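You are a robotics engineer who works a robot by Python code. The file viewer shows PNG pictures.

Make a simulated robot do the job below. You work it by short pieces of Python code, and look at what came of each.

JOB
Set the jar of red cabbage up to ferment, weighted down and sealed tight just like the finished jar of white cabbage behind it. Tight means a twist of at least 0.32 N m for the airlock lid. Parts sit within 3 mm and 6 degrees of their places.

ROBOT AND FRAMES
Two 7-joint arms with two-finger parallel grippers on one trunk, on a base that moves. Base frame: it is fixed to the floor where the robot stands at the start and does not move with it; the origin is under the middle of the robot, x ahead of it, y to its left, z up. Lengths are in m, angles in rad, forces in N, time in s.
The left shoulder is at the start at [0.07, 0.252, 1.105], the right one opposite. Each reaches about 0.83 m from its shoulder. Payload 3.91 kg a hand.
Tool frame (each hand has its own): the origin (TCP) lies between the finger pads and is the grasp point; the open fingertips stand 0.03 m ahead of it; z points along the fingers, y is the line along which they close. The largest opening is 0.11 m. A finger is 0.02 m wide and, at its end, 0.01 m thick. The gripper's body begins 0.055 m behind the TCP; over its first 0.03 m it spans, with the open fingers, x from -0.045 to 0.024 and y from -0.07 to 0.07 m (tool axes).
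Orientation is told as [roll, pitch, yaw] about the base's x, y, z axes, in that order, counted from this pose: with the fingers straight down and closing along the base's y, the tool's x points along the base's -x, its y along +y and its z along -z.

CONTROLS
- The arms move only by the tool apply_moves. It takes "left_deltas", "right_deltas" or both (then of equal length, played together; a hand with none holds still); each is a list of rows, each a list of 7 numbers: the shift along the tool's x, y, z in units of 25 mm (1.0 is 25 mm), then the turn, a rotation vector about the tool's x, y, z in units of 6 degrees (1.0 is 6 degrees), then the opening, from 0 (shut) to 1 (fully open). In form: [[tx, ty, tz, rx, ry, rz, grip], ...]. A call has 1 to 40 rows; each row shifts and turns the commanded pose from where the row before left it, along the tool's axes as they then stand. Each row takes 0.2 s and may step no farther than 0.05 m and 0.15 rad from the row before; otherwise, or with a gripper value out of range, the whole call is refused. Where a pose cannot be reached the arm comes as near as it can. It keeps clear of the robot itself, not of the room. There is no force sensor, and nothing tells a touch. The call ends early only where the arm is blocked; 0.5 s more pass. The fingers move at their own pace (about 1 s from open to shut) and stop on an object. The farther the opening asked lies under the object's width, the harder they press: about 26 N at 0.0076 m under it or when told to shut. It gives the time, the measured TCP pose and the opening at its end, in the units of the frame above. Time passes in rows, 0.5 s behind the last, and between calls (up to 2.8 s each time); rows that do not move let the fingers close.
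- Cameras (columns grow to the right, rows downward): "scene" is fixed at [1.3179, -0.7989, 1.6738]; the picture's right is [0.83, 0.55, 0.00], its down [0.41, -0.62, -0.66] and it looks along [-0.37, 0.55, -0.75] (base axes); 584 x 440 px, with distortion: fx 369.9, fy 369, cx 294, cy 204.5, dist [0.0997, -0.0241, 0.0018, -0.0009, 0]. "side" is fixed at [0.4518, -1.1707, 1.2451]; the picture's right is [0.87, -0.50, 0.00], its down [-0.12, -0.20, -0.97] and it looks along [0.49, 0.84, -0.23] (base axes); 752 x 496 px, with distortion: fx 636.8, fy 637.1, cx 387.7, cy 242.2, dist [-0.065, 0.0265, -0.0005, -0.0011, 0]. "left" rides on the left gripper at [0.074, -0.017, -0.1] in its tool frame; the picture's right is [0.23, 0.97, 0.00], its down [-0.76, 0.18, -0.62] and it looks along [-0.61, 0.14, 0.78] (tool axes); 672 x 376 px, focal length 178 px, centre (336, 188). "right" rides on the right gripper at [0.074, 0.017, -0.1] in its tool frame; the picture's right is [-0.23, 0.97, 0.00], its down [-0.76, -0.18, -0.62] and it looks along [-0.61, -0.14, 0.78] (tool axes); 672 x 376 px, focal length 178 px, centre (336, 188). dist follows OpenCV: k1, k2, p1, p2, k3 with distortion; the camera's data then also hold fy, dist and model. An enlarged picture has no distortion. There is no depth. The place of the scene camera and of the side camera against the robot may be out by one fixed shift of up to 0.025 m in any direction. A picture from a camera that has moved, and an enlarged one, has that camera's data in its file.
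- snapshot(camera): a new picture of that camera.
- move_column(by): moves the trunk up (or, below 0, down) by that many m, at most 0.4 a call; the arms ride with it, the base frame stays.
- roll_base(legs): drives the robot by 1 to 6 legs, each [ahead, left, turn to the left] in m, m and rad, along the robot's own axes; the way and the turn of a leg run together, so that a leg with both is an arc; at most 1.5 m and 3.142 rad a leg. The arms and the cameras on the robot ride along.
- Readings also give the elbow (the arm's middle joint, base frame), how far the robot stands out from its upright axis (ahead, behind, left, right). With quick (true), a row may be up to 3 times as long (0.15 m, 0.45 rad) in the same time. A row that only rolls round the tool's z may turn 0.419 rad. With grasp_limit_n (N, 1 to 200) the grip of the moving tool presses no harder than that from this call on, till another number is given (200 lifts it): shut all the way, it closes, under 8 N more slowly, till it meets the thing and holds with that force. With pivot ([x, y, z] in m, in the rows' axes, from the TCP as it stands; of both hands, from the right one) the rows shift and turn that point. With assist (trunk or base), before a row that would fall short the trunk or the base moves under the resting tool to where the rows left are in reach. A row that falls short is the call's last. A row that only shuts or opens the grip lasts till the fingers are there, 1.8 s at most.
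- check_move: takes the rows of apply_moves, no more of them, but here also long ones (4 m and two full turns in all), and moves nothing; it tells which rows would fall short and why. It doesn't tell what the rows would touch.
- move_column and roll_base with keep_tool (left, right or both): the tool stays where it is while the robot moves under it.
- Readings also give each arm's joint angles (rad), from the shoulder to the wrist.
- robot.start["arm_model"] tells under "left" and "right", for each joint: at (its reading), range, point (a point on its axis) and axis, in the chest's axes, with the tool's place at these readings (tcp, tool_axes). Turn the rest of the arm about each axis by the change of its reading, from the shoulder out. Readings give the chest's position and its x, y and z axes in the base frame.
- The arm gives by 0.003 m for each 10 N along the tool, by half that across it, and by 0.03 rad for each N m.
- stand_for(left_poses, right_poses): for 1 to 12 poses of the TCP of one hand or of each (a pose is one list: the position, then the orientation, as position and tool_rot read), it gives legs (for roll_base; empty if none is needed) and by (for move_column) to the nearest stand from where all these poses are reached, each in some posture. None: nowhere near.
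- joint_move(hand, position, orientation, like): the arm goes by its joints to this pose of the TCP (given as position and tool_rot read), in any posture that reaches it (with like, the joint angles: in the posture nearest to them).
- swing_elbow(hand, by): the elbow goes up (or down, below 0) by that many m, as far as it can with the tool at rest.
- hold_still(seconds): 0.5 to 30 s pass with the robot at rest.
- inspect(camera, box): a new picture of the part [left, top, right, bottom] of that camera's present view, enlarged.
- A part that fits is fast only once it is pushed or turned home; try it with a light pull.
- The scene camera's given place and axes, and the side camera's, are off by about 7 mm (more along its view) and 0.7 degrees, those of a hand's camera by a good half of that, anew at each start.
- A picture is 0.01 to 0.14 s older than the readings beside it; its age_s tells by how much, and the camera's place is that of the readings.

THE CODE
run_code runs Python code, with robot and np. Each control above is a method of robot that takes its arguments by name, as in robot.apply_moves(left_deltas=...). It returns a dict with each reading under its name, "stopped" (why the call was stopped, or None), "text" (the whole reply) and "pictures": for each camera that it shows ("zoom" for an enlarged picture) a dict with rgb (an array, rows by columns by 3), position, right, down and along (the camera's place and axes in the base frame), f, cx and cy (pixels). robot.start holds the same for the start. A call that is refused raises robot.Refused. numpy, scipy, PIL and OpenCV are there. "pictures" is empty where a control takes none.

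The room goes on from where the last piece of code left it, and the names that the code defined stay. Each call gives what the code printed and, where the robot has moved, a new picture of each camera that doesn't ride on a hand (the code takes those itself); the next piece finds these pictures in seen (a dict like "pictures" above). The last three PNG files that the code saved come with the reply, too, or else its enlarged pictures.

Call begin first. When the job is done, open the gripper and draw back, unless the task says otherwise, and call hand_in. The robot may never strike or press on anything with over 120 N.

Request:
begin()

```text
The code runs in /workdir/runs/start0.
time_s: 0.0
left_position: [0.2956, 0.0412, 1.1452]
left_tool_rot: [-0.001, -0.001, 0.0]
left_opening: 0.1101
left_joint angles: [2.293, 0.215, -0.976, 2.049, -1.051, 2.011, -1.126]
left_elbow: [0.39, 0.299, 1.19]
right_position: [0.4624, -0.2605, 1.0365]
right_tool_rot: [0.001, -0.001, -0.001]
right_opening: 0.11
right_joint angles: [1.972, 0.869, -1.04, 1.943, -1.473, 2.011, -2.068]
right_elbow: [0.3059, -0.4919, 1.0933]
trunk travel left (down, up): [-0.369, 0.145]
robot x, y, heading: [-0.0047, 0.0019, -0.003]
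stands out: [0.513, 0.301, 0.371, 0.567]
chest position: [0.0539, -0.0005, 1.1143]
chest axes: [[0.8712, 0.0, -0.4909], [0.0, 1.0, 0.0], [0.4909, 0.0, 0.8712]]
at 0 s; pictures: scene, side
```

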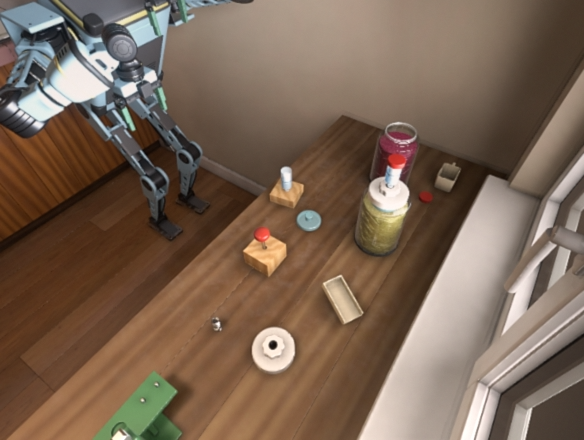

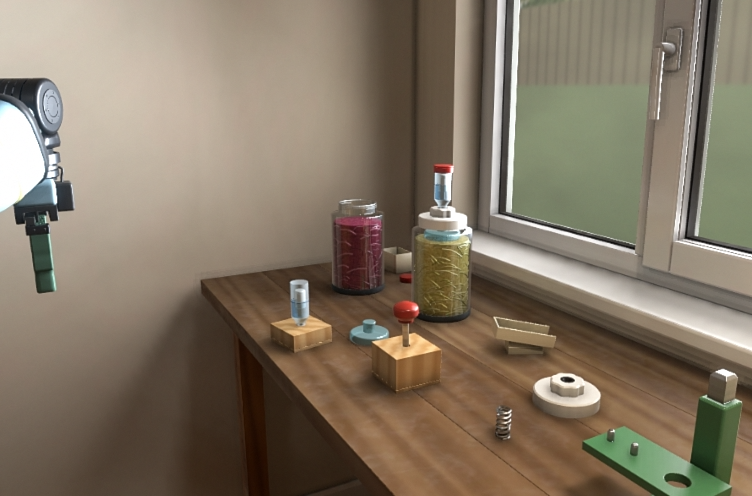

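```python
from PIL import Image
import json
def sv(p,name,scale=1):
    im=Image.fromarray(np.asarray(p['rgb']).astype(np.uint8))
    if scale!=1: im=im.resize((int(im.width*scale),int(im.height*scale)),Image.LANCZOS)
    im.save(name)
print(robot.start.keys())
print(robot.start['text'] if 'text' in robot.start else '')
print(robot.start['arm_model'])
r=robot.inspect(camera='side',box=[320,150,490,330]); print(r['text']); sv(r['pictures']['zoom'],'a.png')
print({k:(v if k!='rgb' else v.shape) for k,v in r['pictures']['zoom'].items()})
r=robot.inspect(camera='side',box=[260,260,460,400]); sv(r['pictures']['zoom'],'b.png')
r=robot.inspect(camera='scene',box=[340,110,480,265]); sv(r['pictures']['zoom'],'c.png')
```

```text
dict_keys(['stopped', 'text', 'time_s', 'left_position', 'left_tool_rot', 'left_opening', 'left_joint angles', 'left_elbow', 'right_position', 'right_tool_rot', 'right_opening', 'right_joint angles', 'right_elbow', 'trunk travel left (down, up)', 'robot x, y, heading', 'stands out', 'chest position', 'chest axes', 'pictures', 'arm_model'])
time_s: 0.0
left_position: [0.2956, 0.0412, 1.1452]
left_tool_rot: [-0.001, -0.001, 0.0]
left_opening: 0.1101
left_joint angles: [2.293, 0.215, -0.976, 2.049, -1.051, 2.011, -1.126]
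left_elbow: [0.39, 0.299, 1.19]
right_position: [0.4624, -0.2605, 1.0365]
right_tool_rot: [0.001, -0.001, -0.001]
right_opening: 0.11
right_joint angles: [1.972, 0.869, -1.04, 1.943, -1.473, 2.011, -2.068]
right_elbow: [0.3059, -0.4919, 1.0933]
trunk travel left (down, up): [-0.369, 0.145]
robot x, y, heading: [-0.0047, 0.0019, -0.003]
stands out: [0.513, 0.301, 0.371, 0.567]
chest position: [0.0539, -0.0005, 1.1143]
chest axes: [[0.8712, 0.0, -0.4909], [0.0, 1.0, 0.0], [0.4909, 0.0, 0.8712]]
{'left': {'at': [2.29354, 0.21433, -0.97477, 2.04954, -1.05086, 2.00992, -1.12539], 'range': [[-1.15192, 2.96706], [-0.40143, 2.56563], [-2.56563, 2.56563], [0.03491, 2.51327], [-2.86234, 2.86234], [-2.00713, 2.00713], [-3.00197, 3.00197]], 'point': [[0.02, 0.182, 0.0], [0.02, 0.252, 0.0], [0.0932, 0.2732, 0.0645], [0.2567, 0.2985, 0.2312], [0.2189, 0.2128, 0.2735], [0.104, 0.0424, 0.3109], [0.131, 0.0424, 0.263]], 'axis': [[0.0, -1.0, 0.0], [-0.6615, 0.0, 0.75], [-0.7328, -0.2128, -0.6463], [0.637, -0.5484, -0.5417], [0.5499, 0.8158, -0.1793], [0.7853, -0.4319, 0.4436], [-0.4913, 0.0014, 0.871]], 'slides': [False, False, False, False, False, False, False], 'tcp': [0.1973, 0.0422, 0.1454], 'tool_axes': [[-0.871, 0.0012, -0.4913], [0.0017, 1.0, -0.0006], [0.4913, -0.0014, -0.871]]}, 'right': {'at': [1.9717, 0.87005, -1.04039, 1.94185, -1.47288, 2.00992, -2.06804], 'range': [[-1.15192, 2.96706], [-0.40143, 2.56563], [-2.56563, 2.56563], [0.03491, 2.51327], [-2.86234, 2.86234], [-2.00713, 2.00713], [-3.00197, 3.00197]], 'point': [[0.02, -0.182, 0.0], [0.02, -0.252, 0.0], [0.0793, -0.3283, 0.0251], [0.2299, -0.4897, 0.1055], [0.2673, -0.4268, 0.1776], [0.302, -0.2606, 0.2993], [0.329, -0.2606, 0.2514]], 'axis': [[0.0, -1.0, 0.0], [0.3903, 0.0, -0.9207], [0.5937, -0.7643, 0.2517], [-0.6927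, -0.3262, 0.6432], [0.1664, 0.7955, 0.5827], [-0.7661, 0.4763, -0.4316], [0.4912, 0.0008, -0.8711]], 'slides': [False, False, False, False, False, False, False], 'tcp': [0.3954, -0.2605, 0.1338], 'tool_axes': [[-0.8711, -0.0008, -0.4912], [-0.0011, 1.0, 0.0003], [0.4912, 0.0008, -0.8711]]}}
2.75 times; it has an f, cx and cy of its own
{'position': array([ 0.4518, -1.1707,  1.2451]), 'right': array([ 0.8659, -0.5003,  0.    ]), 'down': array([-0.115 , -0.199 , -0.9732]), 'along': array([ 0.4869,  0.8427, -0.2298]), 'f': 1754.0, 'cx': 327.9, 'cy': 254.4, 'age_s': 0.024, 'rgb': (497, 752, 3)}
at 0 s; pictures: a.png, b.png, c.png
```

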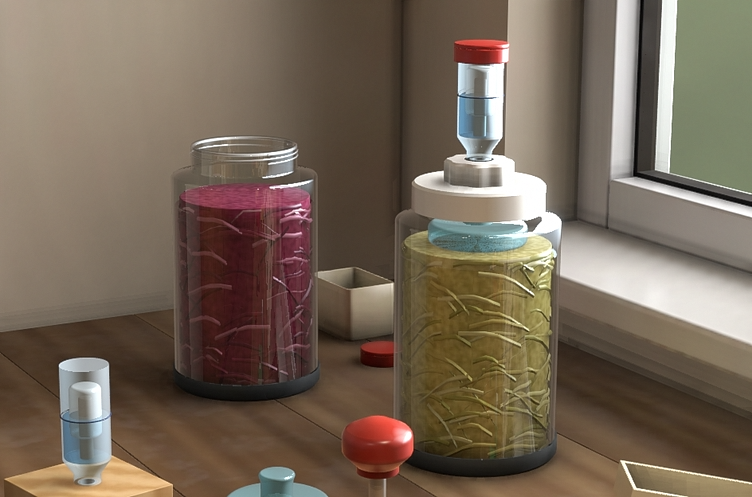

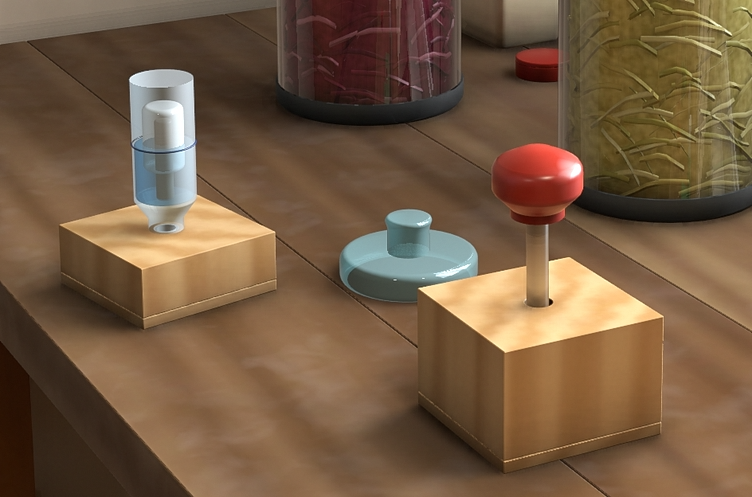

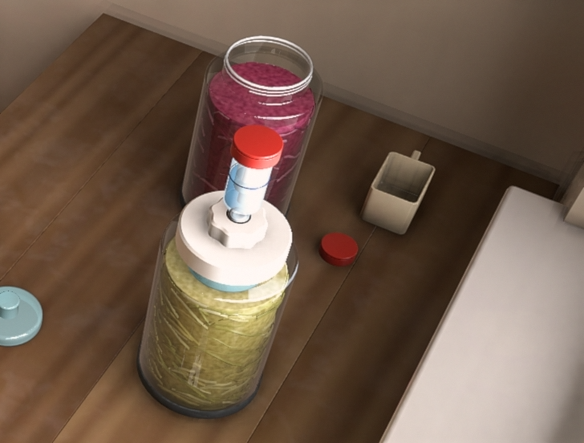

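```python
r=robot.inspect(camera='side',box=[470,300,630,450]); sv(r['pictures']['zoom'],'a.png')
r=robot.inspect(camera='side',box=[400,155,490,260]); sv(r['pictures']['zoom'],'b.png')
r=robot.inspect(camera='scene',box=[200,260,380,390]); sv(r['pictures']['zoom'],'c.png')
```

```text
at 0 s; pictures: a.png, b.png, c.png
```

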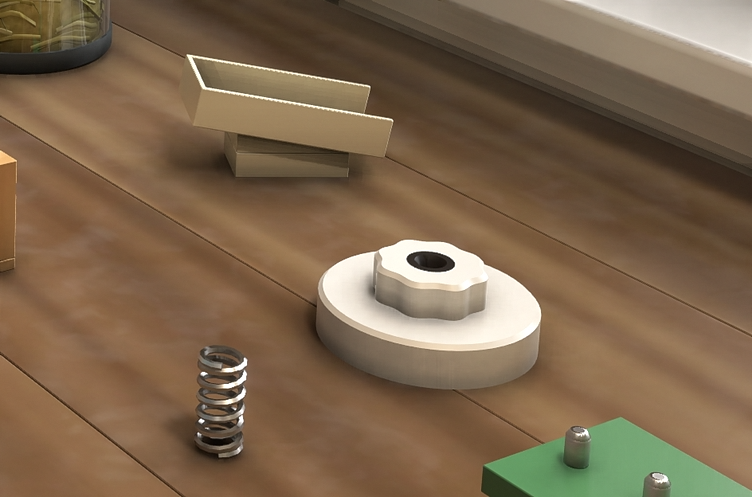

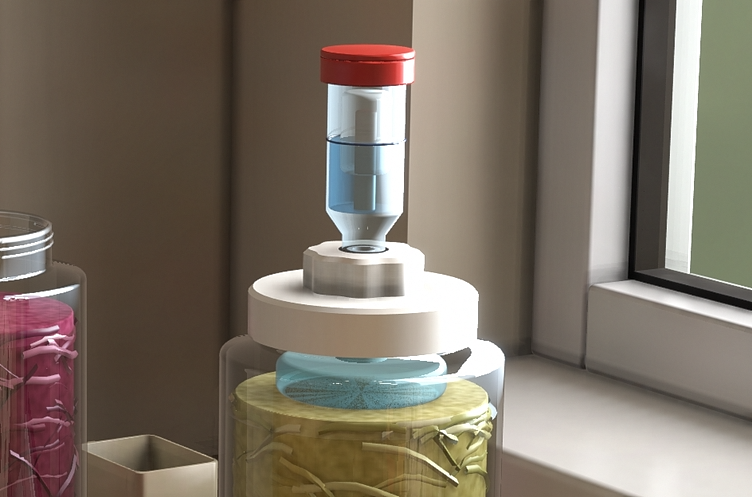

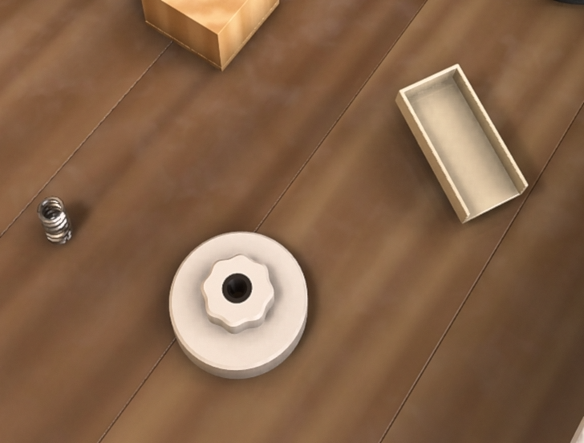

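```python
r=robot.snapshot(camera='left'); sv(r['pictures']['left'],'a.png',1.5); print({k:(v if k!='rgb' else v.shape) for k,v in r['pictures']['left'].items()})
r=robot.snapshot(camera='right'); sv(r['pictures']['right'],'b.png',1.5); print({k:(v if k!='rgb' else v.shape) for k,v in r['pictures']['right'].items()})
r=robot.inspect(camera='scene',box=[230,150,340,280]); sv(r['pictures']['zoom'],'c.png')
print({k:(v if k!='rgb' else v.shape) for k,v in robot.start['pictures']['scene'].items()})
```

```text
{'position': array([0.2226, 0.0247, 1.2444]), 'right': array([-2.261e-01,  9.741e-01,  8.000e-04]), 'down': array([0.7616, 0.1763, 0.6236]), 'along': array([ 0.6073,  0.1417, -0.7818]), 'f': 177.7, 'cx': 336.0, 'cy': 188.0, 'age_s': 0.032, 'rgb': (376, 672, 3)}
{'position': array([ 0.3891, -0.2428,  1.1384]), 'right': array([2.267e-01, 9.739e-01, 2.000e-04]), 'down': array([ 0.7626, -0.1776,  0.622 ]), 'along': array([ 0.6059, -0.1409, -0.783 ]), 'f': 177.7, 'cx': 336.0, 'cy': 188.0, 'age_s': 0.022, 'rgb': (376, 672, 3)}
{'position': array([ 1.3179, -0.7989,  1.6738]), 'right': array([0.8326, 0.5539, 0.    ]), 'down': array([ 0.4147, -0.6234, -0.6629]), 'along': array([-0.3672,  0.552 , -0.7487]), 'f': 369.9, 'cx': 294.0, 'cy': 204.5, 'fy': 369.0, 'dist': array([ 0.0997, -0.0241,  0.0018, -0.0009,  0.    ]), 'model': 'radial', 'age_s': 0.026, 'rgb': (440, 584, 3)}
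at 0 s; pictures: a.png, b.png, c.png
```

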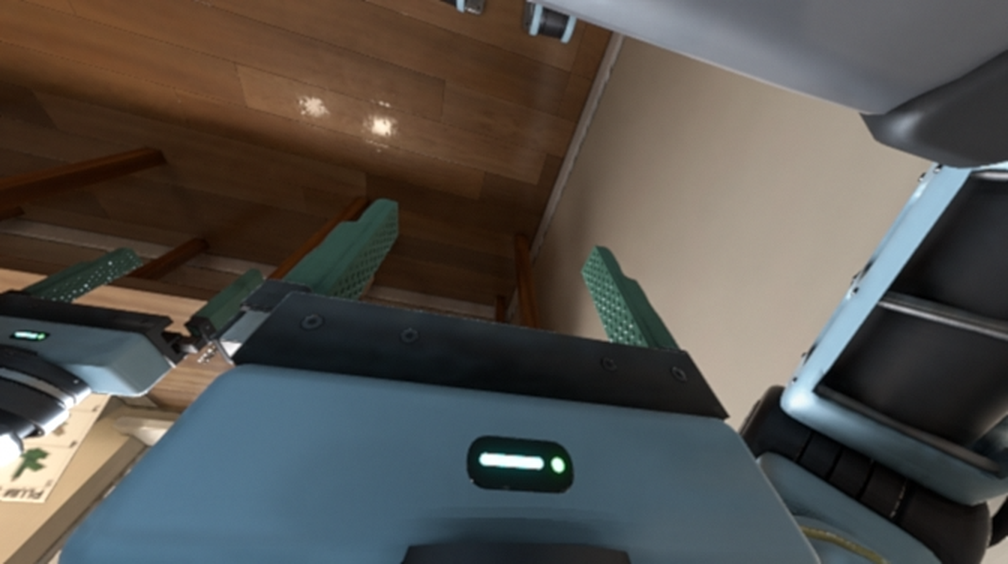

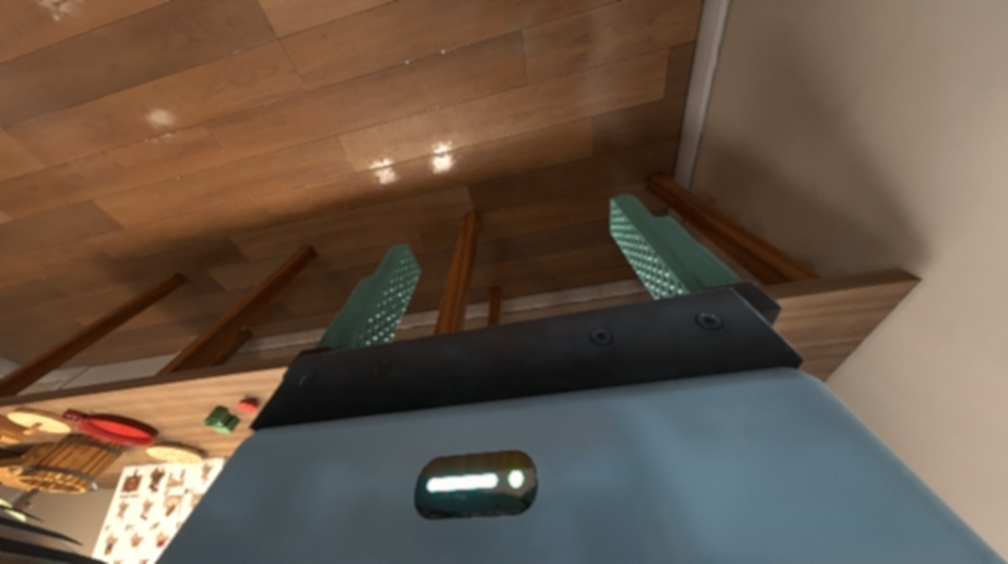

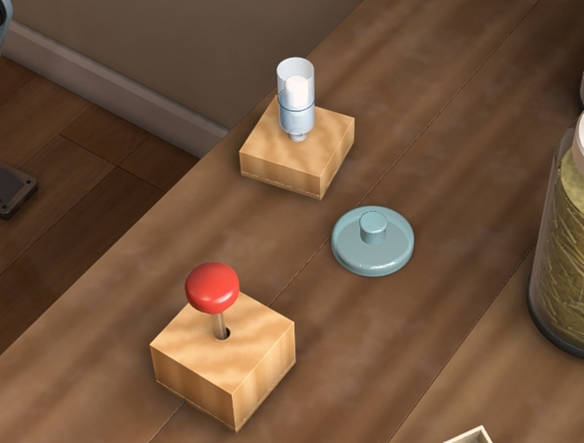

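```python
import cv2
from scipy.spatial.transform import Rotation as Rot
np.set_printoptions(precision=4,suppress=True,linewidth=150)
def ray(p,u,v):
    f=p['f']; fy=p.get('fy',f)
    if 'dist' in p and p['dist'] is not None:
        K=np.array([[f,0,p['cx']],[0,fy,p['cy']],[0,0,1.]])
        x,y=cv2.undistortPoints(np.array([[[u,v]]],float),K,np.array(p['dist'],float))[0,0]
    else:
        x=(u-p['cx'])/f;y=(v-p['cy'])/fy
    d=x*np.array(p['right'])+y*np.array(p['down'])+np.array(p['along'])
    return np.array(p['position'],float),d/np.linalg.norm(d)
def proj(p,X):
    X=np.atleast_2d(np.array(X,float))-p['position']
    c=np.stack([X@p['right'],X@p['down'],X@p['along']],1)
    f=p['f']; fy=p.get('fy',f)
    K=np.array([[f,0,p['cx']],[0,fy,p['cy']],[0,0,1.]])
    d=np.array(p['dist'],float) if 'dist' in p else np.zeros(5)
    return cv2.projectPoints(c,np.zeros(3),np.zeros(3),K,d)[0][:,0]
def tri(rays):
    A=np.zeros((3,3));b=np.zeros(3)
    for o,d in rays:
        M=np.eye(3)-np.outer(d,d);A+=M;b+=M@o
    X=np.linalg.solve(A,b)
    return X,[float(np.linalg.norm(np.cross(X-o,d))) for o,d in rays]
def onz(p,u,v,z):
    o,d=ray(p,u,v); return o+d*(z-o[2])/d[2]
sc=robot.start['pictures']['scene']; sd=robot.start['pictures']['side']
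pts={'redjar mouth':((400.5,131),(357.5,203)),'white cap top':((397,159.5),(443.5,165.5)),'airlock top':((286,171),(299,282)),
'weight knob':((309,216),(369,321.5)),'redknob':((262.5,234),(406,307)),'lid hole':((273,345),(567.5,379.5)),'cap':((425.5,196),(408,276)),
'spring':((216,320),(504,408)),'table corner':((343,115.5),(201,280))}
for k,(a,b) in pts.items():
    print(k,*tri([ray(sc,*a),ray(sd,*b)]))
```

```text
redjar mouth [1.0954 0.0886 1.0077] [0.0073915397669872705, 0.007391539766987519]
white cap top [ 1.164  -0.1476  1.1097] [0.005800721789580158, 0.005800721789580207]
airlock top [ 0.8572 -0.1477  0.9178] [0.0036276933645051452, 0.003627693364505145]
weight knob [ 0.9717 -0.1983  0.8375] [0.0027534241166868837, 0.0027534241166867358]
redknob [ 0.9414 -0.3756  0.9238] [0.0027640375483759983, 0.0027640375483759866]
lid hole [ 1.1039 -0.5616  0.839 ] [0.0037319521763094434, 0.0037319521763094217]
cap [1.2243 0.0791 0.8198] [0.006813263067109948, 0.006813263067110169]
spring [ 0.9613 -0.5886  0.8441] [0.0033618547251467222, 0.0033618547251466997]
table corner [0.796  0.3365 0.8051] [0.004014652962342629, 0.0040146529623425195]
at 0 s; pictures: none, as the robot has not moved
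```

```python
r=robot.inspect(camera='scene',box=[130,90,370,260]); z1=r['pictures']['zoom']; sv(z1,'a.png',1.5)
r=robot.inspect(camera='scene',box=[400,100,584,300]); z2=r['pictures']['zoom']; sv(z2,'b.png',1.5)
r=robot.inspect(camera='side',box=[322,185,412,300]); z3=r['pictures']['zoom']; sv(z3,'c.png',1.5)
for uv in [(215,176),(240,190),(255,198)]: print('floor/wall',onz(sc,*uv,0))
for uv in [(343,115.5),(490,170),(200,262),(100,360)]: print('table',onz(sc,*uv,0.805))
print(tri([ray(sc,488,176),ray(sd,476,232)]))
```

```text
floor/wall [-0.0639  0.3581 -0.    ]
floor/wall [0.1489 0.3494 0.    ]
floor/wall [ 0.2683  0.3472 -0.    ]
table [0.792  0.3421 0.805 ]
table [1.3502 0.3325 0.805 ]
table [ 0.7943 -0.4758  0.805 ]
table [ 0.789  -0.7813  0.805 ]
(array([1.368 , 0.052 , 0.9475]), [0.047417101028264505, 0.047417101028264796])
at 0 s; pictures: a.png, b.png, c.png
```

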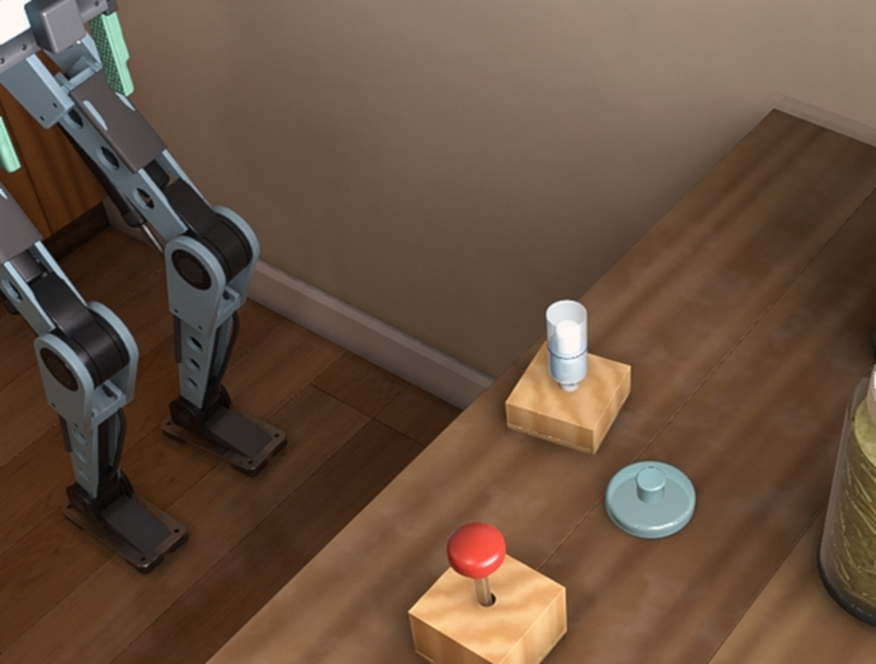

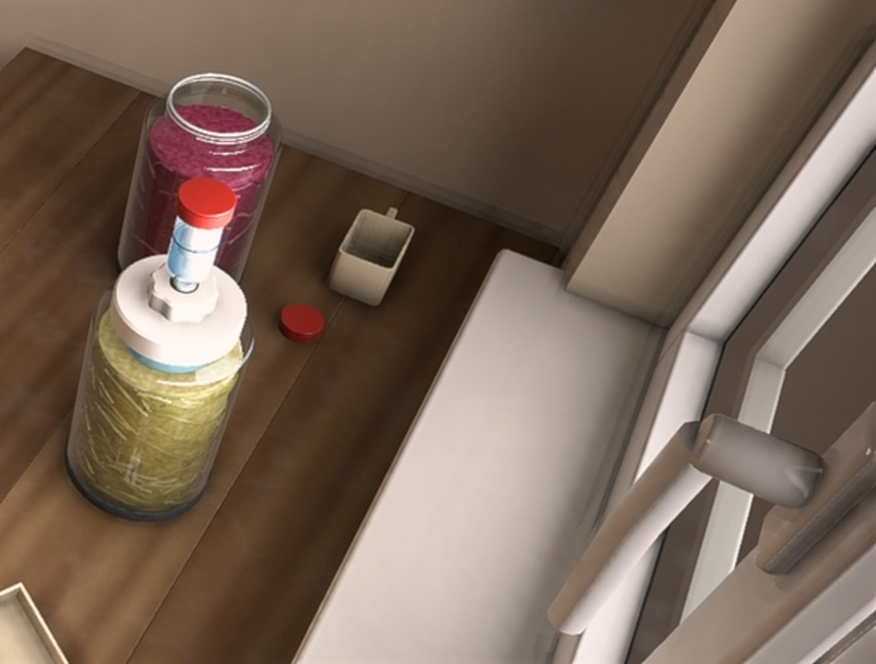

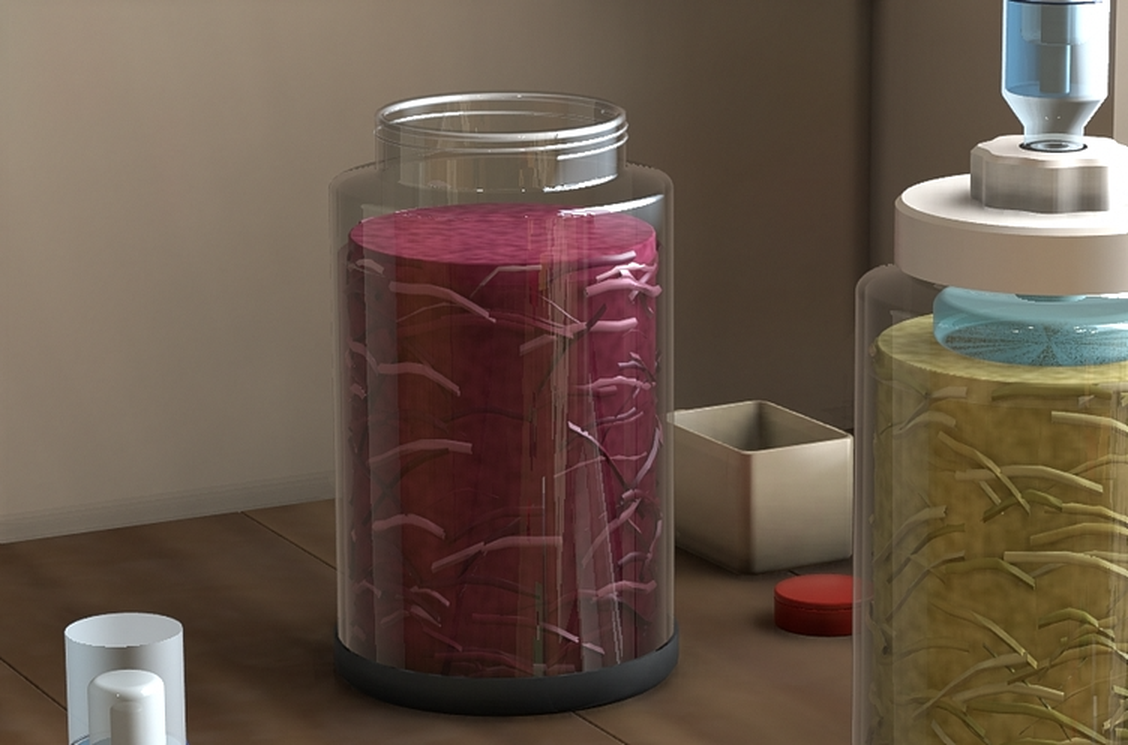

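```python
r=robot.roll_base(legs=[[0.0,-0.15,0],[0.35,-0.10,0]]); print(r['text'])
```

```text
time_s: 4.2
left_position: [0.6398, -0.2093, 1.1434]
left_tool_rot: [-0.001, -0.001, 0.0]
left_opening: 0.1101
left_joint angles: [2.293, 0.215, -0.976, 2.049, -1.051, 2.011, -1.126]
left_elbow: [0.7327, 0.0497, 1.1908]
right_position: [0.808, -0.512, 1.0373]
right_tool_rot: [0.002, -0.001, 0.001]
right_opening: 0.11
right_joint angles: [1.972, 0.869, -1.04, 1.943, -1.473, 2.011, -2.068]
right_elbow: [0.6494, -0.7395, 1.0926]
trunk travel left (down, up): [-0.369, 0.145]
robot x, y, heading: [0.3433, -0.2514, -0.001]
stands out: [0.514, 0.301, 0.371, 0.567]
chest position: [0.3972, -0.2513, 1.1153]
chest axes: [[0.8709, 0.0001, -0.4915], [0.0, 1.0, 0.0002], [0.4915, -0.0002, 0.8709]]
at 4 s; pictures: scene, side
```

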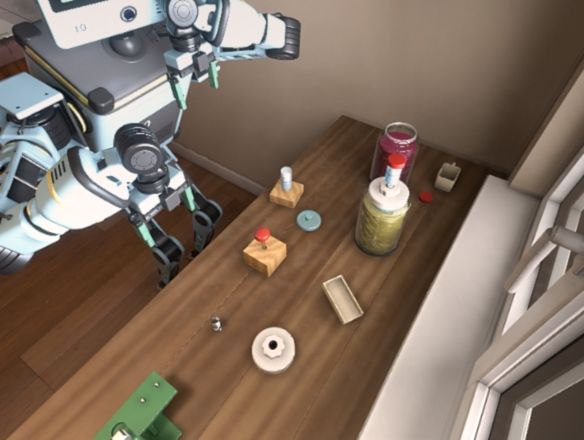

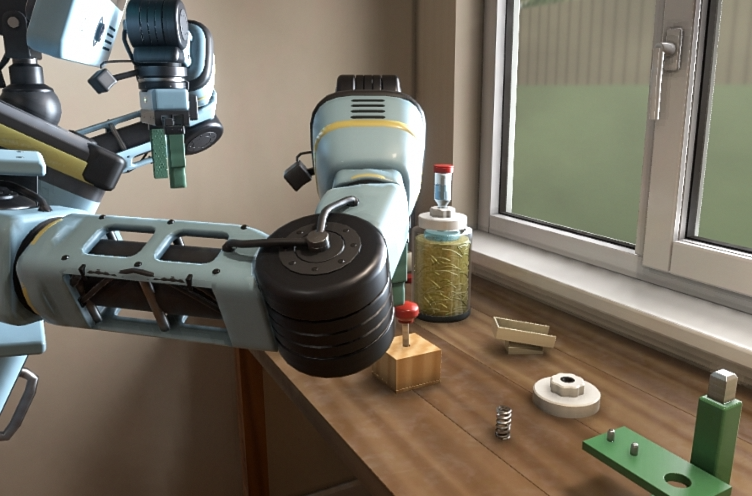

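```python
R0=np.diag([-1.,1,-1])
def Rof(rpy): return Rot.from_euler('xyz',rpy).as_matrix()@R0
def rpyof(R): return Rot.from_matrix(R@R0).as_euler('xyz')
last=r
def upd(r):
    global last
    last=r
    if r.get('stopped'): print('STOPPED:',r['stopped'])
    return r
def meas(h,r=None):
    r=r or last
    return np.array(r[h+'_position'],float),Rof(r[h+'_tool_rot'])
def show(r=None,hs=('left','right')):
    r=r or last
    for h in hs:
        print(h,np.array(r[h+'_position']),np.array(r[h+'_tool_rot']),'open',r[h+'_opening'],'elbow',np.array(r[h+'_elbow']),'q',np.array(r[h+'_joint angles']))
    print('t',r['time_s'],'base',r['robot x, y, heading'],'chest',r['chest position'],'trunk',r['trunk travel left (down, up)'],'out',r['stands out'])
r=upd(robot.move_column(by=0.12)); print(r['text'])
```

```text
time_s: 6.2
left_position: [0.641, -0.2096, 1.2633]
left_tool_rot: [-0.003, 0.005, -0.003]
left_opening: 0.1101
left_joint angles: [1.986, 0.258, -1.042, 1.958, -1.148, 2.011, -1.297]
left_elbow: [0.6902, 0.0595, 1.3115]
right_position: [0.8087, -0.5111, 1.1565]
right_tool_rot: [0.005, 0.002, 0.0]
right_opening: 0.11
right_joint angles: [1.67, 0.791, -1.051, 1.766, -1.578, 2.004, -2.192]
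right_elbow: [0.6225, -0.719, 1.217]
trunk travel left (down, up): [-0.489, 0.025]
robot x, y, heading: [0.3437, -0.2515, -0.001]
stands out: [0.516, 0.28, 0.379, 0.55]
chest position: [0.3498, -0.2509, 1.2402]
chest axes: [[0.973, 0.0001, -0.2307], [0.0, 1.0, 0.0002], [0.2307, -0.0002, 0.973]]
at 6 s; pictures: scene, side
```

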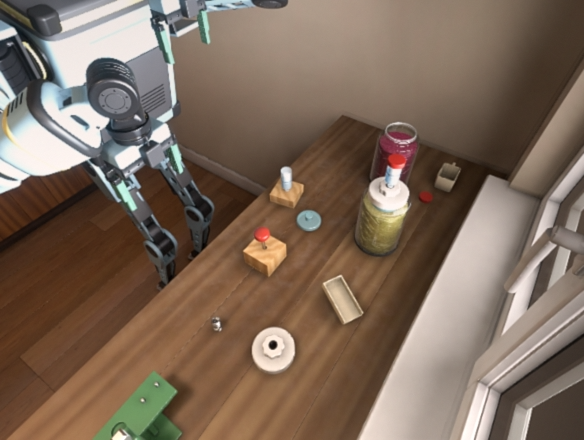

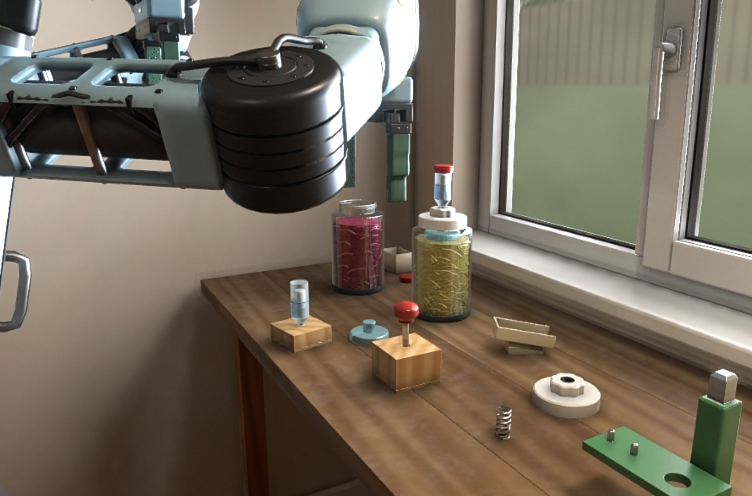

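```python
AM=robot.start['arm_model']
def fk_chest(h,q):
    m=AM[h]; R=np.eye(3); t=np.zeros(3); pts=[]
    for i in range(7):
        p=np.array(m['point'][i]); a=np.array(m['axis'][i]); a=a/np.linalg.norm(a)
        pts.append(R@p+t)
        Ri=Rot.from_rotvec(a*(q[i]-m['at'][i])).as_matrix()
        t=R@(p-Ri@p)+t; R=R@Ri
    return R@np.array(m['tcp'])+t, R@np.array(m['tool_axes']).T, np.array(pts)
def chest_of(r=None):
    r=r or last
    return np.array(r['chest position']),np.array(r['chest axes']).T
def fk(h,q,ch=None):
    cp,cR=ch or chest_of()
    p,R,pts=fk_chest(h,q)
    return cR@p+cp,cR@R,pts@cR.T+cp
for h in ('left','right'):
    p,R,pts=fk(h,last[h+'_joint angles']); print(p,rpyof(R),pts[3],pts[5])
def rows_to(p0,R0_,p1,R1,grip,step=0.02,astep=0.1,n=None):
    rv=Rot.from_matrix(R0_.T@R1).as_rotvec()
    if n is None: n=max(1,int(np.ceil(max(np.linalg.norm(p1-p0)/step,np.linalg.norm(rv)/astep)-1e-9)))
    rows=[];Rp=R0_;pp=p0
    for i in range(1,n+1):
        Rn=R0_@Rot.from_rotvec(rv*i/n).as_matrix(); pn=p0+(p1-p0)*i/n
        rows.append(list(Rp.T@(pn-pp)/0.025)+list(Rot.from_matrix(Rp.T@Rn).as_rotvec()/np.radians(6))+[grip])
        Rp,pp=Rn,pn
    return [[float(x) for x in r] for r in rows]
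for nm,h,ps in [('R jar+weight','right',[[1.095,0.089,1.0,0,0,0.6],[0.972,-0.198,0.83,0,0,0.6]]),('R cap','right',[[1.224,0.079,0.82,0,0,0.0]]),('L cap','left',[[1.224,0.079,0.82,0,0,0.0]]),('R lid','right',[[1.104,-0.562,0.82,0,0,0]])]:
    r=robot.stand_for(**{h+'_poses':ps}); print(nm,r['text'] if r else r)
```

```text
[ 0.6412 -0.2089  1.2631] [-0.0024  0.007  -0.0018] [0.6894 0.0609 1.3101] [ 0.6426 -0.2085  1.4531]
[ 0.8079 -0.5115  1.1555] [0.0042 0.0041 0.0005] [ 0.6216 -0.7212  1.2167] [ 0.8086 -0.5123  1.3455]
R jar+weight legs: [[0.375, 0.225, 0.0]]
by: 0.0
R cap legs: [[0.375, 0.225, 0.0], [0.0, 0.0, 0.262]]
by: -0.1
L cap legs: [[0.3, 0.0, 0.0]]
by: -0.2
R lid legs: [[0.225, 0.0, 0.0]]
by: -0.1
at 6 s; pictures: scene, side
```

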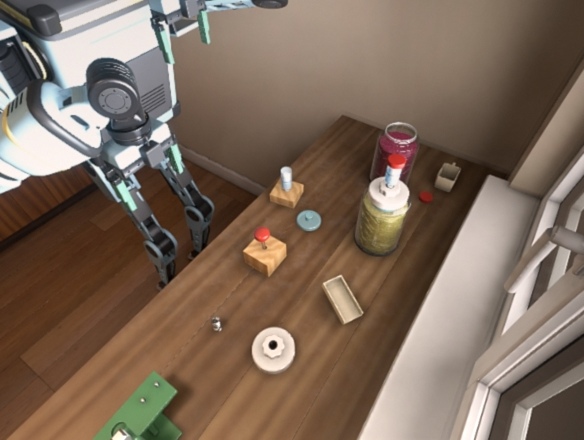

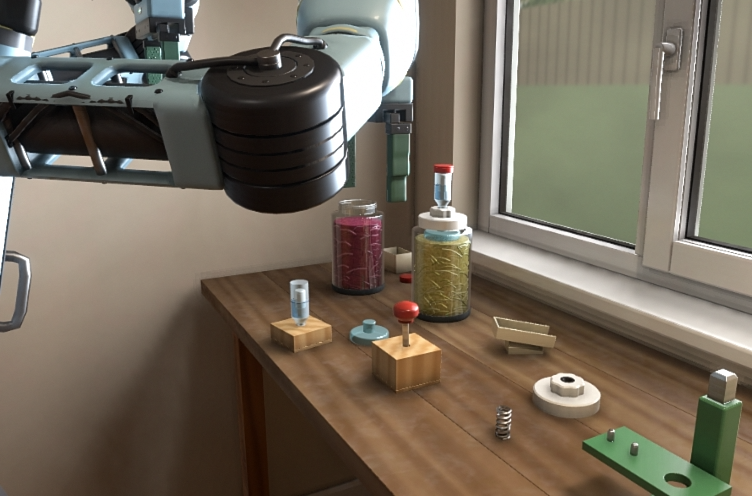

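```python
r=upd(robot.roll_base(legs=[[0.235,0.03,0]])); show()
shots=[]
def snap(cam,box=None,name=None,scale=1):
    r=robot.snapshot(camera=cam) if box is None else robot.inspect(camera=cam,box=[int(round(b)) for b in box])
    p=r['pictures'][cam if box is None else 'zoom']; p['cam']=cam
    p['state']={k:v for k,v in last.items() if k not in('pictures','text')}
    shots.append(p); p['id']=len(shots)-1
    if name: sv(p,name,scale)
    return p
pl=snap('left',name='a.png',scale=1.5); pr=snap('right',name='b.png',scale=1.5)
```

```text
left [ 0.8739 -0.1811  1.2643] [-0.003  0.001 -0.007] open 0.1101 elbow [0.9239 0.0871 1.3104] q [ 1.988  0.258 -1.04   1.96  -1.148  2.012 -1.295]
right [ 1.0397 -0.4837  1.1556] [ 0.002  0.001 -0.003] open 0.11 elbow [ 0.8531 -0.693   1.2179] q [ 1.67   0.792 -1.051  1.77  -1.578  2.004 -2.19 ]
t 8.3 base [0.5794, -0.2192, -0.002] chest [0.5856, -0.2217, 1.2394] trunk [-0.489, 0.025] out [0.516, 0.28, 0.379, 0.55]
at 8 s; pictures: scene, side, a.png, b.png
```

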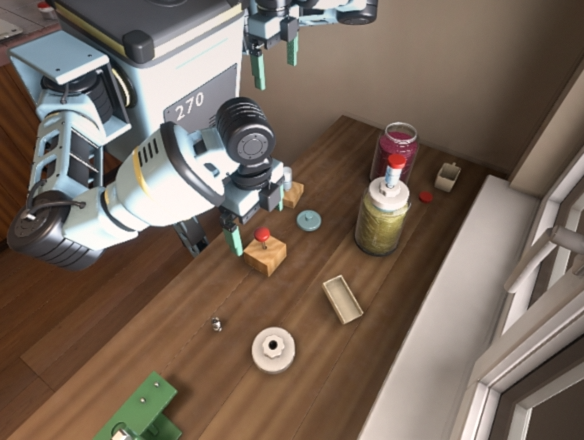

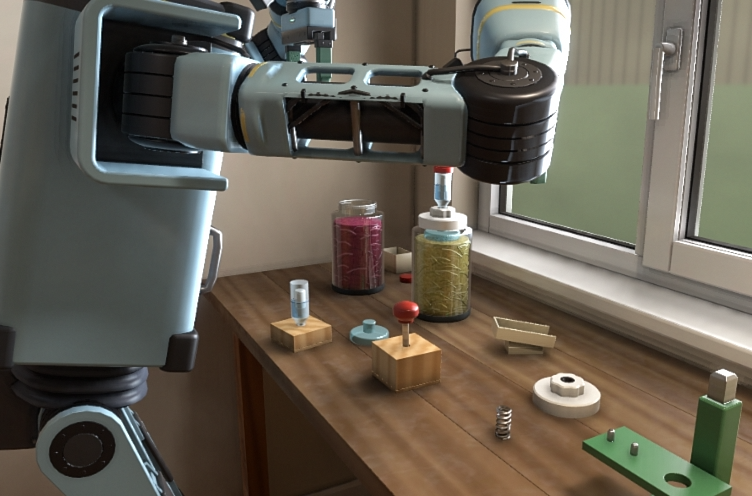

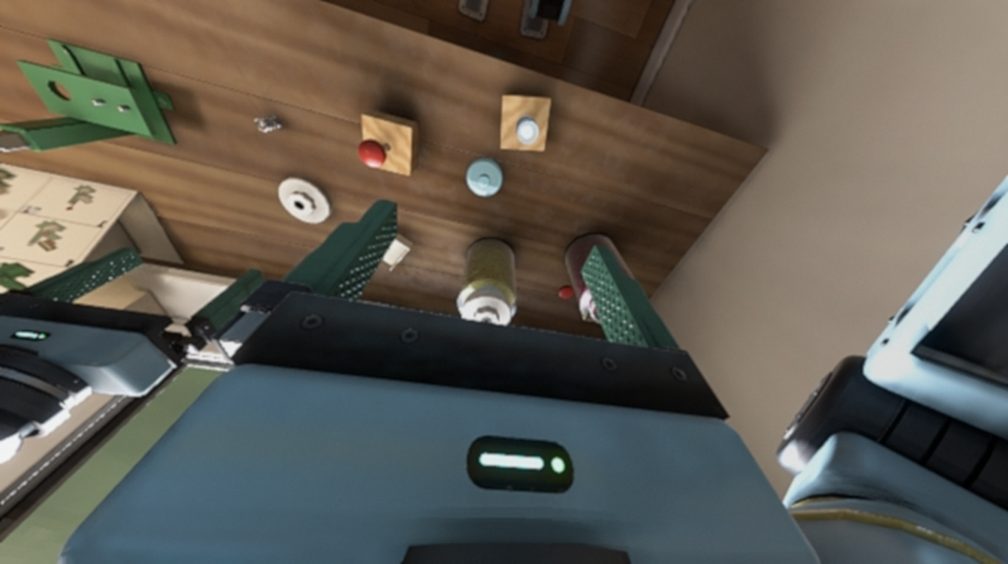

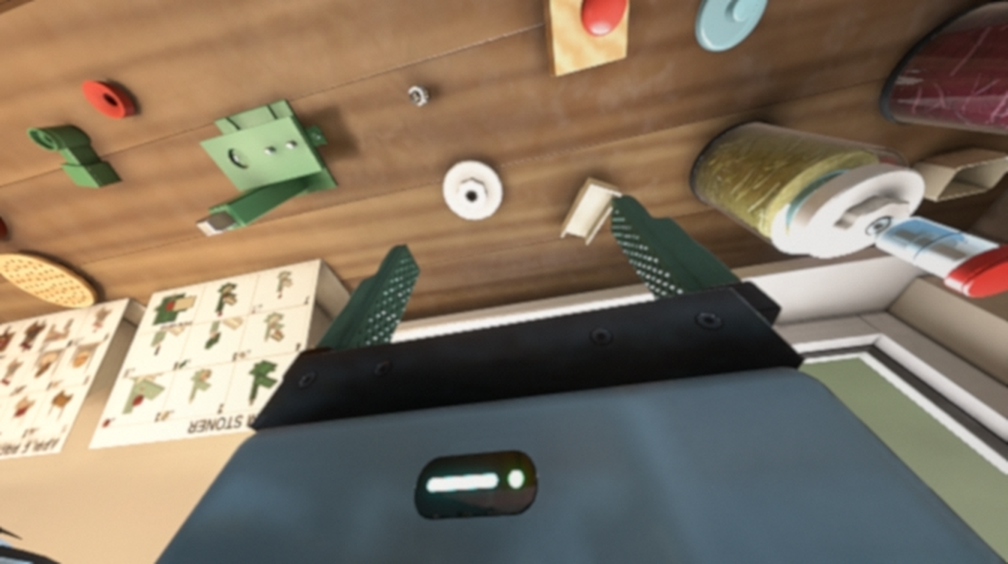

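```python
cmd={h:list(meas(h)) for h in ('left','right')}
grip={'left':1.0,'right':1.0}
def go(h,p=None,rpy=None,g=None,step=0.02,astep=0.1,n=None,R=None,extra=0,check=True,quiet=False,**kw):
    p0,Ra=cmd[h]
    p1=p0 if p is None else np.array(p,float)
    Rb=R if R is not None else (Ra if rpy is None else Rof(rpy))
    if g is not None: grip[h]=g
    rows=rows_to(p0,Ra,p1,Rb,grip[h],step,astep,n)+[[0,0,0,0,0,0,grip[h]]]*extra
    assert len(rows)<=40,len(rows)
    if check:
        c=robot.check_move(**{h+'_deltas':rows})
        if not quiet: print('check:',c['text'][:400])
        globals()['lastcheck']=c
        if not ok_check(c): raise RuntimeError('check failed: '+c['text'])
    r=upd(robot.apply_moves(**{h+'_deltas':rows},**kw))
    cmd[h]=[p1,Rb]
    pm,Rm=meas(h)
    if not quiet: print(h,'at',pm,rpyof(Rm),'err mm',(pm-p1)*1000,'rot err',Rot.from_matrix(Rm@Rb.T).as_rotvec(),'open',r[h+'_opening'],'elbow',r[h+'_elbow'],'q',r[h+'_joint angles'])
    return r
c=robot.check_move(left_deltas=rows_to(*cmd['left'],np.array([0.9,-0.15,1.08]),Rof([0,0,0]),1.0)); print(c)
c=robot.check_move(left_deltas=rows_to(*cmd['left'],np.array([1.4,-0.15,1.08]),Rof([0,0,0]),1.0)); print(c)
p=snap('left',[290,50,400,140],'a.png')
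```

```text
{'stopped': None, 'text': 'every row is in reach', 'every row is in reach': '', 'pictures': {}}
{'stopped': None, 'text': 'left hand would fall short: row 18, 19, 20, 21, 22, 23, 24, 25, 26, 27, 28 (row 18: the arm is stretched; short by 0.003 m and 0.0 rad; no clear posture reaches the last pose from here; it does with the base 0.3 m ahead and 0.0 to the left; with assist the robot looks for a place from which the rows are in reach)', 'left hand would fall short': 'row 18, 19, 20, 21, 22, 23, 24, 25, 26, 27, 28 (row 18: the arm is stretched; short by 0.003 m and 0.0 rad; no clear posture reaches the last pose from here; it does with the base 0.3 m ahead and 0.0 to the left; with assist the robot looks for a place from which the rows are in reach)', 'pictures': {}}
at 8 s; pictures: scene, side, a.png
```

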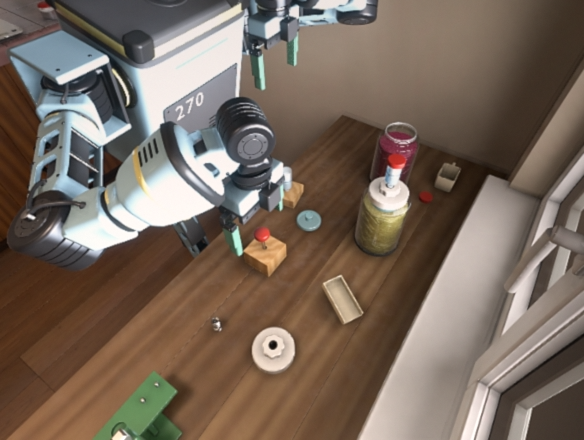

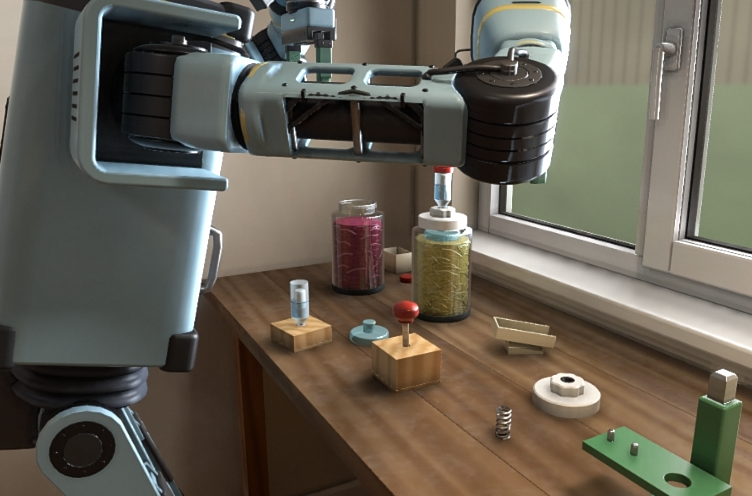

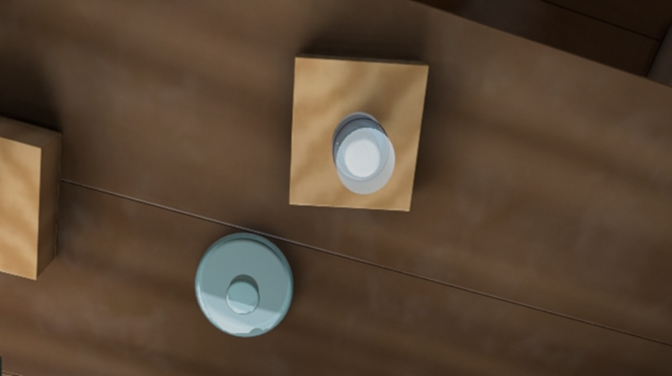

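```python
def ok_check(c): return 'every row is in reach' in c['text']
def boxfor(cam,X,w):
    p=robot.snapshot(camera=cam)['pictures'][cam]
    u,v=proj(p,X)[0]; H,W=p['rgb'].shape[:2]; h=w*H/W
    l=min(max(u-w/2,0),W-w); t=min(max(v-h/2,0),H-h)
    return [l,t,l+w,t+h]
def look(cam,X,w,name=None,scale=1): return snap(cam,boxfor(cam,X,w),name,scale)
BLK=[0.9,-0.26,0.84]
v1=look('left',BLK,170,'a.png',1.5)
go('left',[0.90,-0.20,1.10],[0,0,0])
v2=look('left',BLK,260,'b.png',1.5)
go('left',[0.90,0.0,1.12],[0,0,-0.6])
v3=look('left',BLK,200,'c.png',1.5)
print(v1['id'],v2['id'],v3['id'])
```

```text
check: every row is in reach
left at [ 0.9008 -0.2002  1.1001] [-0.001  0.003  0.001] err mm [ 0.8 -0.2  0.1] rot err [-0.001  0.003  0.001] open 0.1101 elbow [0.9258, 0.1056, 1.2743] q [1.925, 0.326, -1.508, 2.068, -1.422, 1.604, -1.388]
check: every row is in reach
left at [0.8993 0.0001 1.1179] [-0.002  0.003 -0.601] err mm [-0.7  0.1 -2.1] rot err [ 0.      0.0036 -0.001 ] open 0.1101 elbow [0.8119, 0.2925, 1.2613] q [1.904, 0.991, -1.408, 2.337, -1.356, 1.71, -2.372]
3 4 5
at 13 s; pictures: scene, side, a.png, b.png, c.png
```

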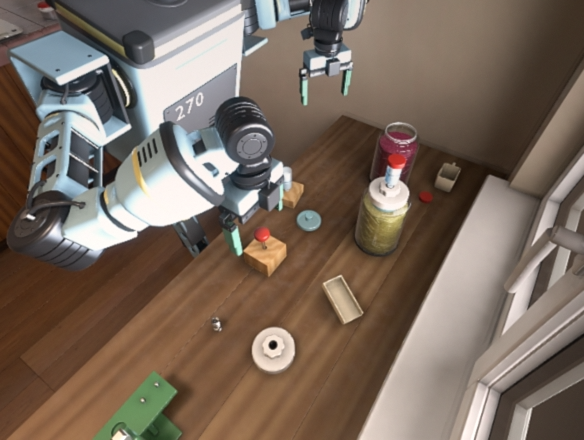

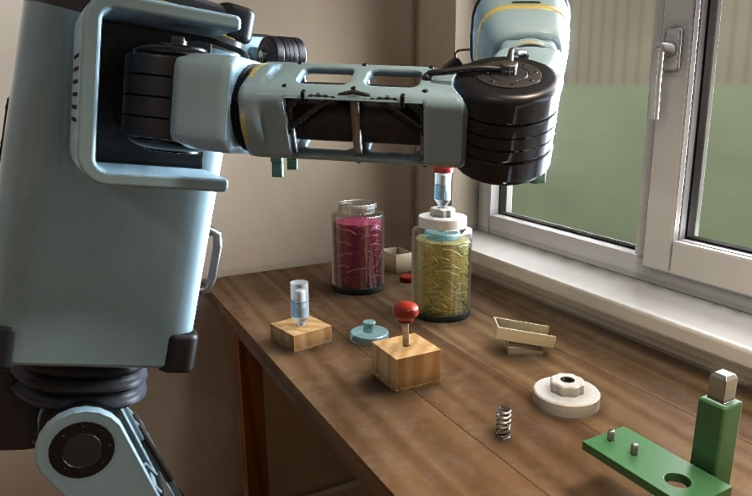

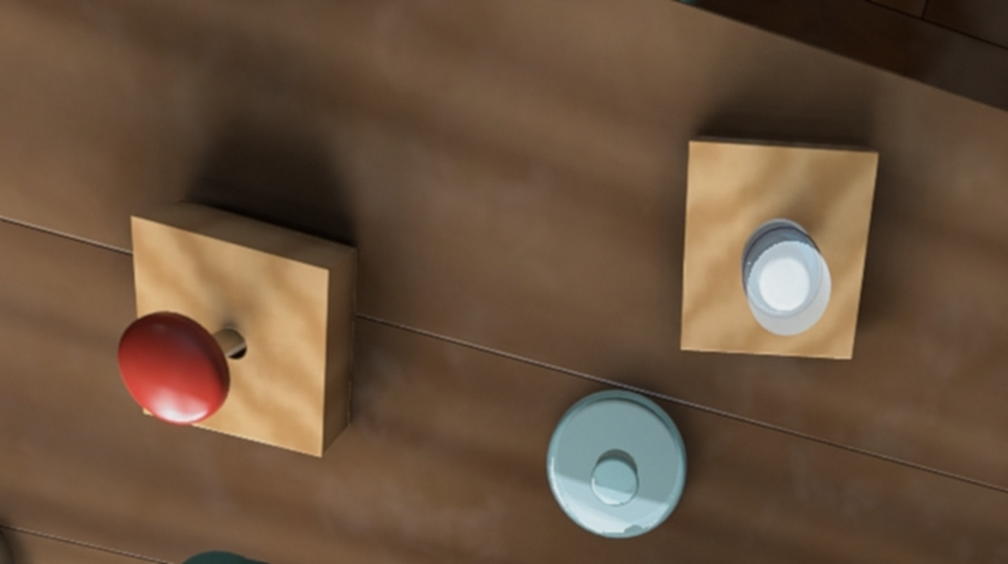

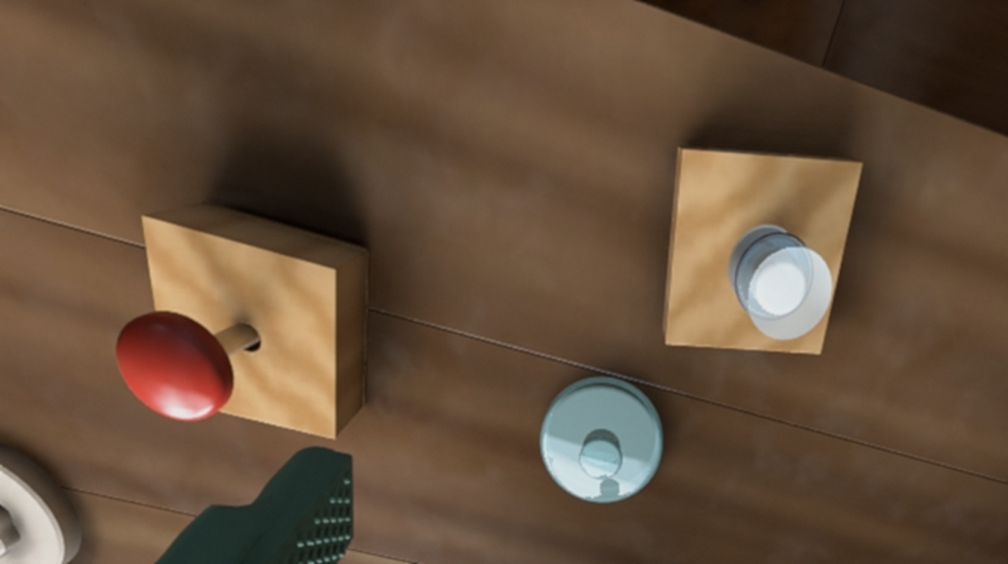

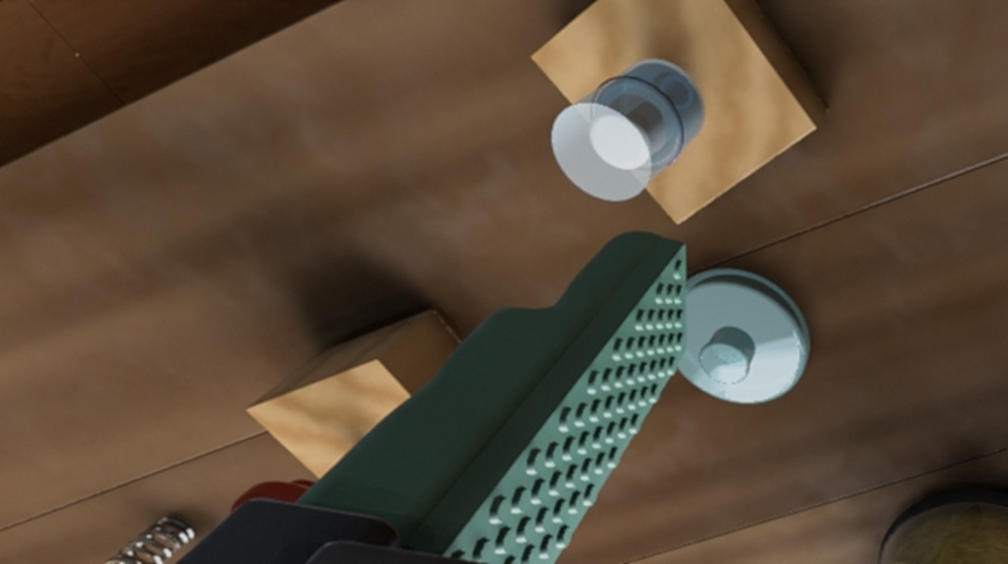

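```python
print(last['stands out'])
def elbow_circle(h,p,R,ch=None):
    pts=fk(h,last[h+'_joint angles'],ch)[2]
    S=pts[1];L1=np.linalg.norm(pts[3]-pts[1]);L2=np.linalg.norm(pts[5]-pts[3])
    W=p-0.19*R[:,2];d=np.linalg.norm(W-S);u=(W-S)/d
    a=(L1**2-L2**2+d*d)/(2*d);rr=np.sqrt(max(L1**2-a*a,0))
    return S+a*u,u,rr,d
def elbow_ymax(h,p,R):
    c,u,rr,d=elbow_circle(h,np.array(p,float),R); return c[1]+rr*np.sqrt(1-u[1]**2)
print(elbow_ymax('left',*cmd['left']))
go('left',[0.92,-0.25,1.10],[0,0,0.7])
v4=look('left',BLK,300,'a.png',1.5)
v4b=snap('left',name='b.png',scale=1.5)
go('left',[0.98,-0.20,1.13],[0,0.3,1.5])
v5=look('left',BLK,300,'c.png',1.5)
print(v4['id'],v4b['id'],v5['id'])
```

```text
[0.515, 0.28, 0.581, 0.55]
0.29266557490817774
check: every row is in reach
left at [ 0.9204 -0.2497  1.0978] [ 0.005 -0.002  0.694] err mm [ 0.4  0.3 -2.2] rot err [ 0.0051  0.0017 -0.006 ] open 0.1101 elbow [0.9329, 0.057, 1.2835] q [1.929, 0.175, -1.548, 1.876, -1.431, 1.578, -0.738]
check: every row is in reach
left at [ 0.9795 -0.1983  1.1298] [0.    0.302 1.501] err mm [-0.5  1.7 -0.2] rot err [-0.002   0.0001  0.001 ] open 0.1101 elbow [0.9125, 0.1534, 1.2716] q [1.906, 0.475, -1.464, 1.888, -1.374, 1.393, -0.209]
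6 7 8
at 19 s; pictures: scene, side, a.png, b.png, c.png
```

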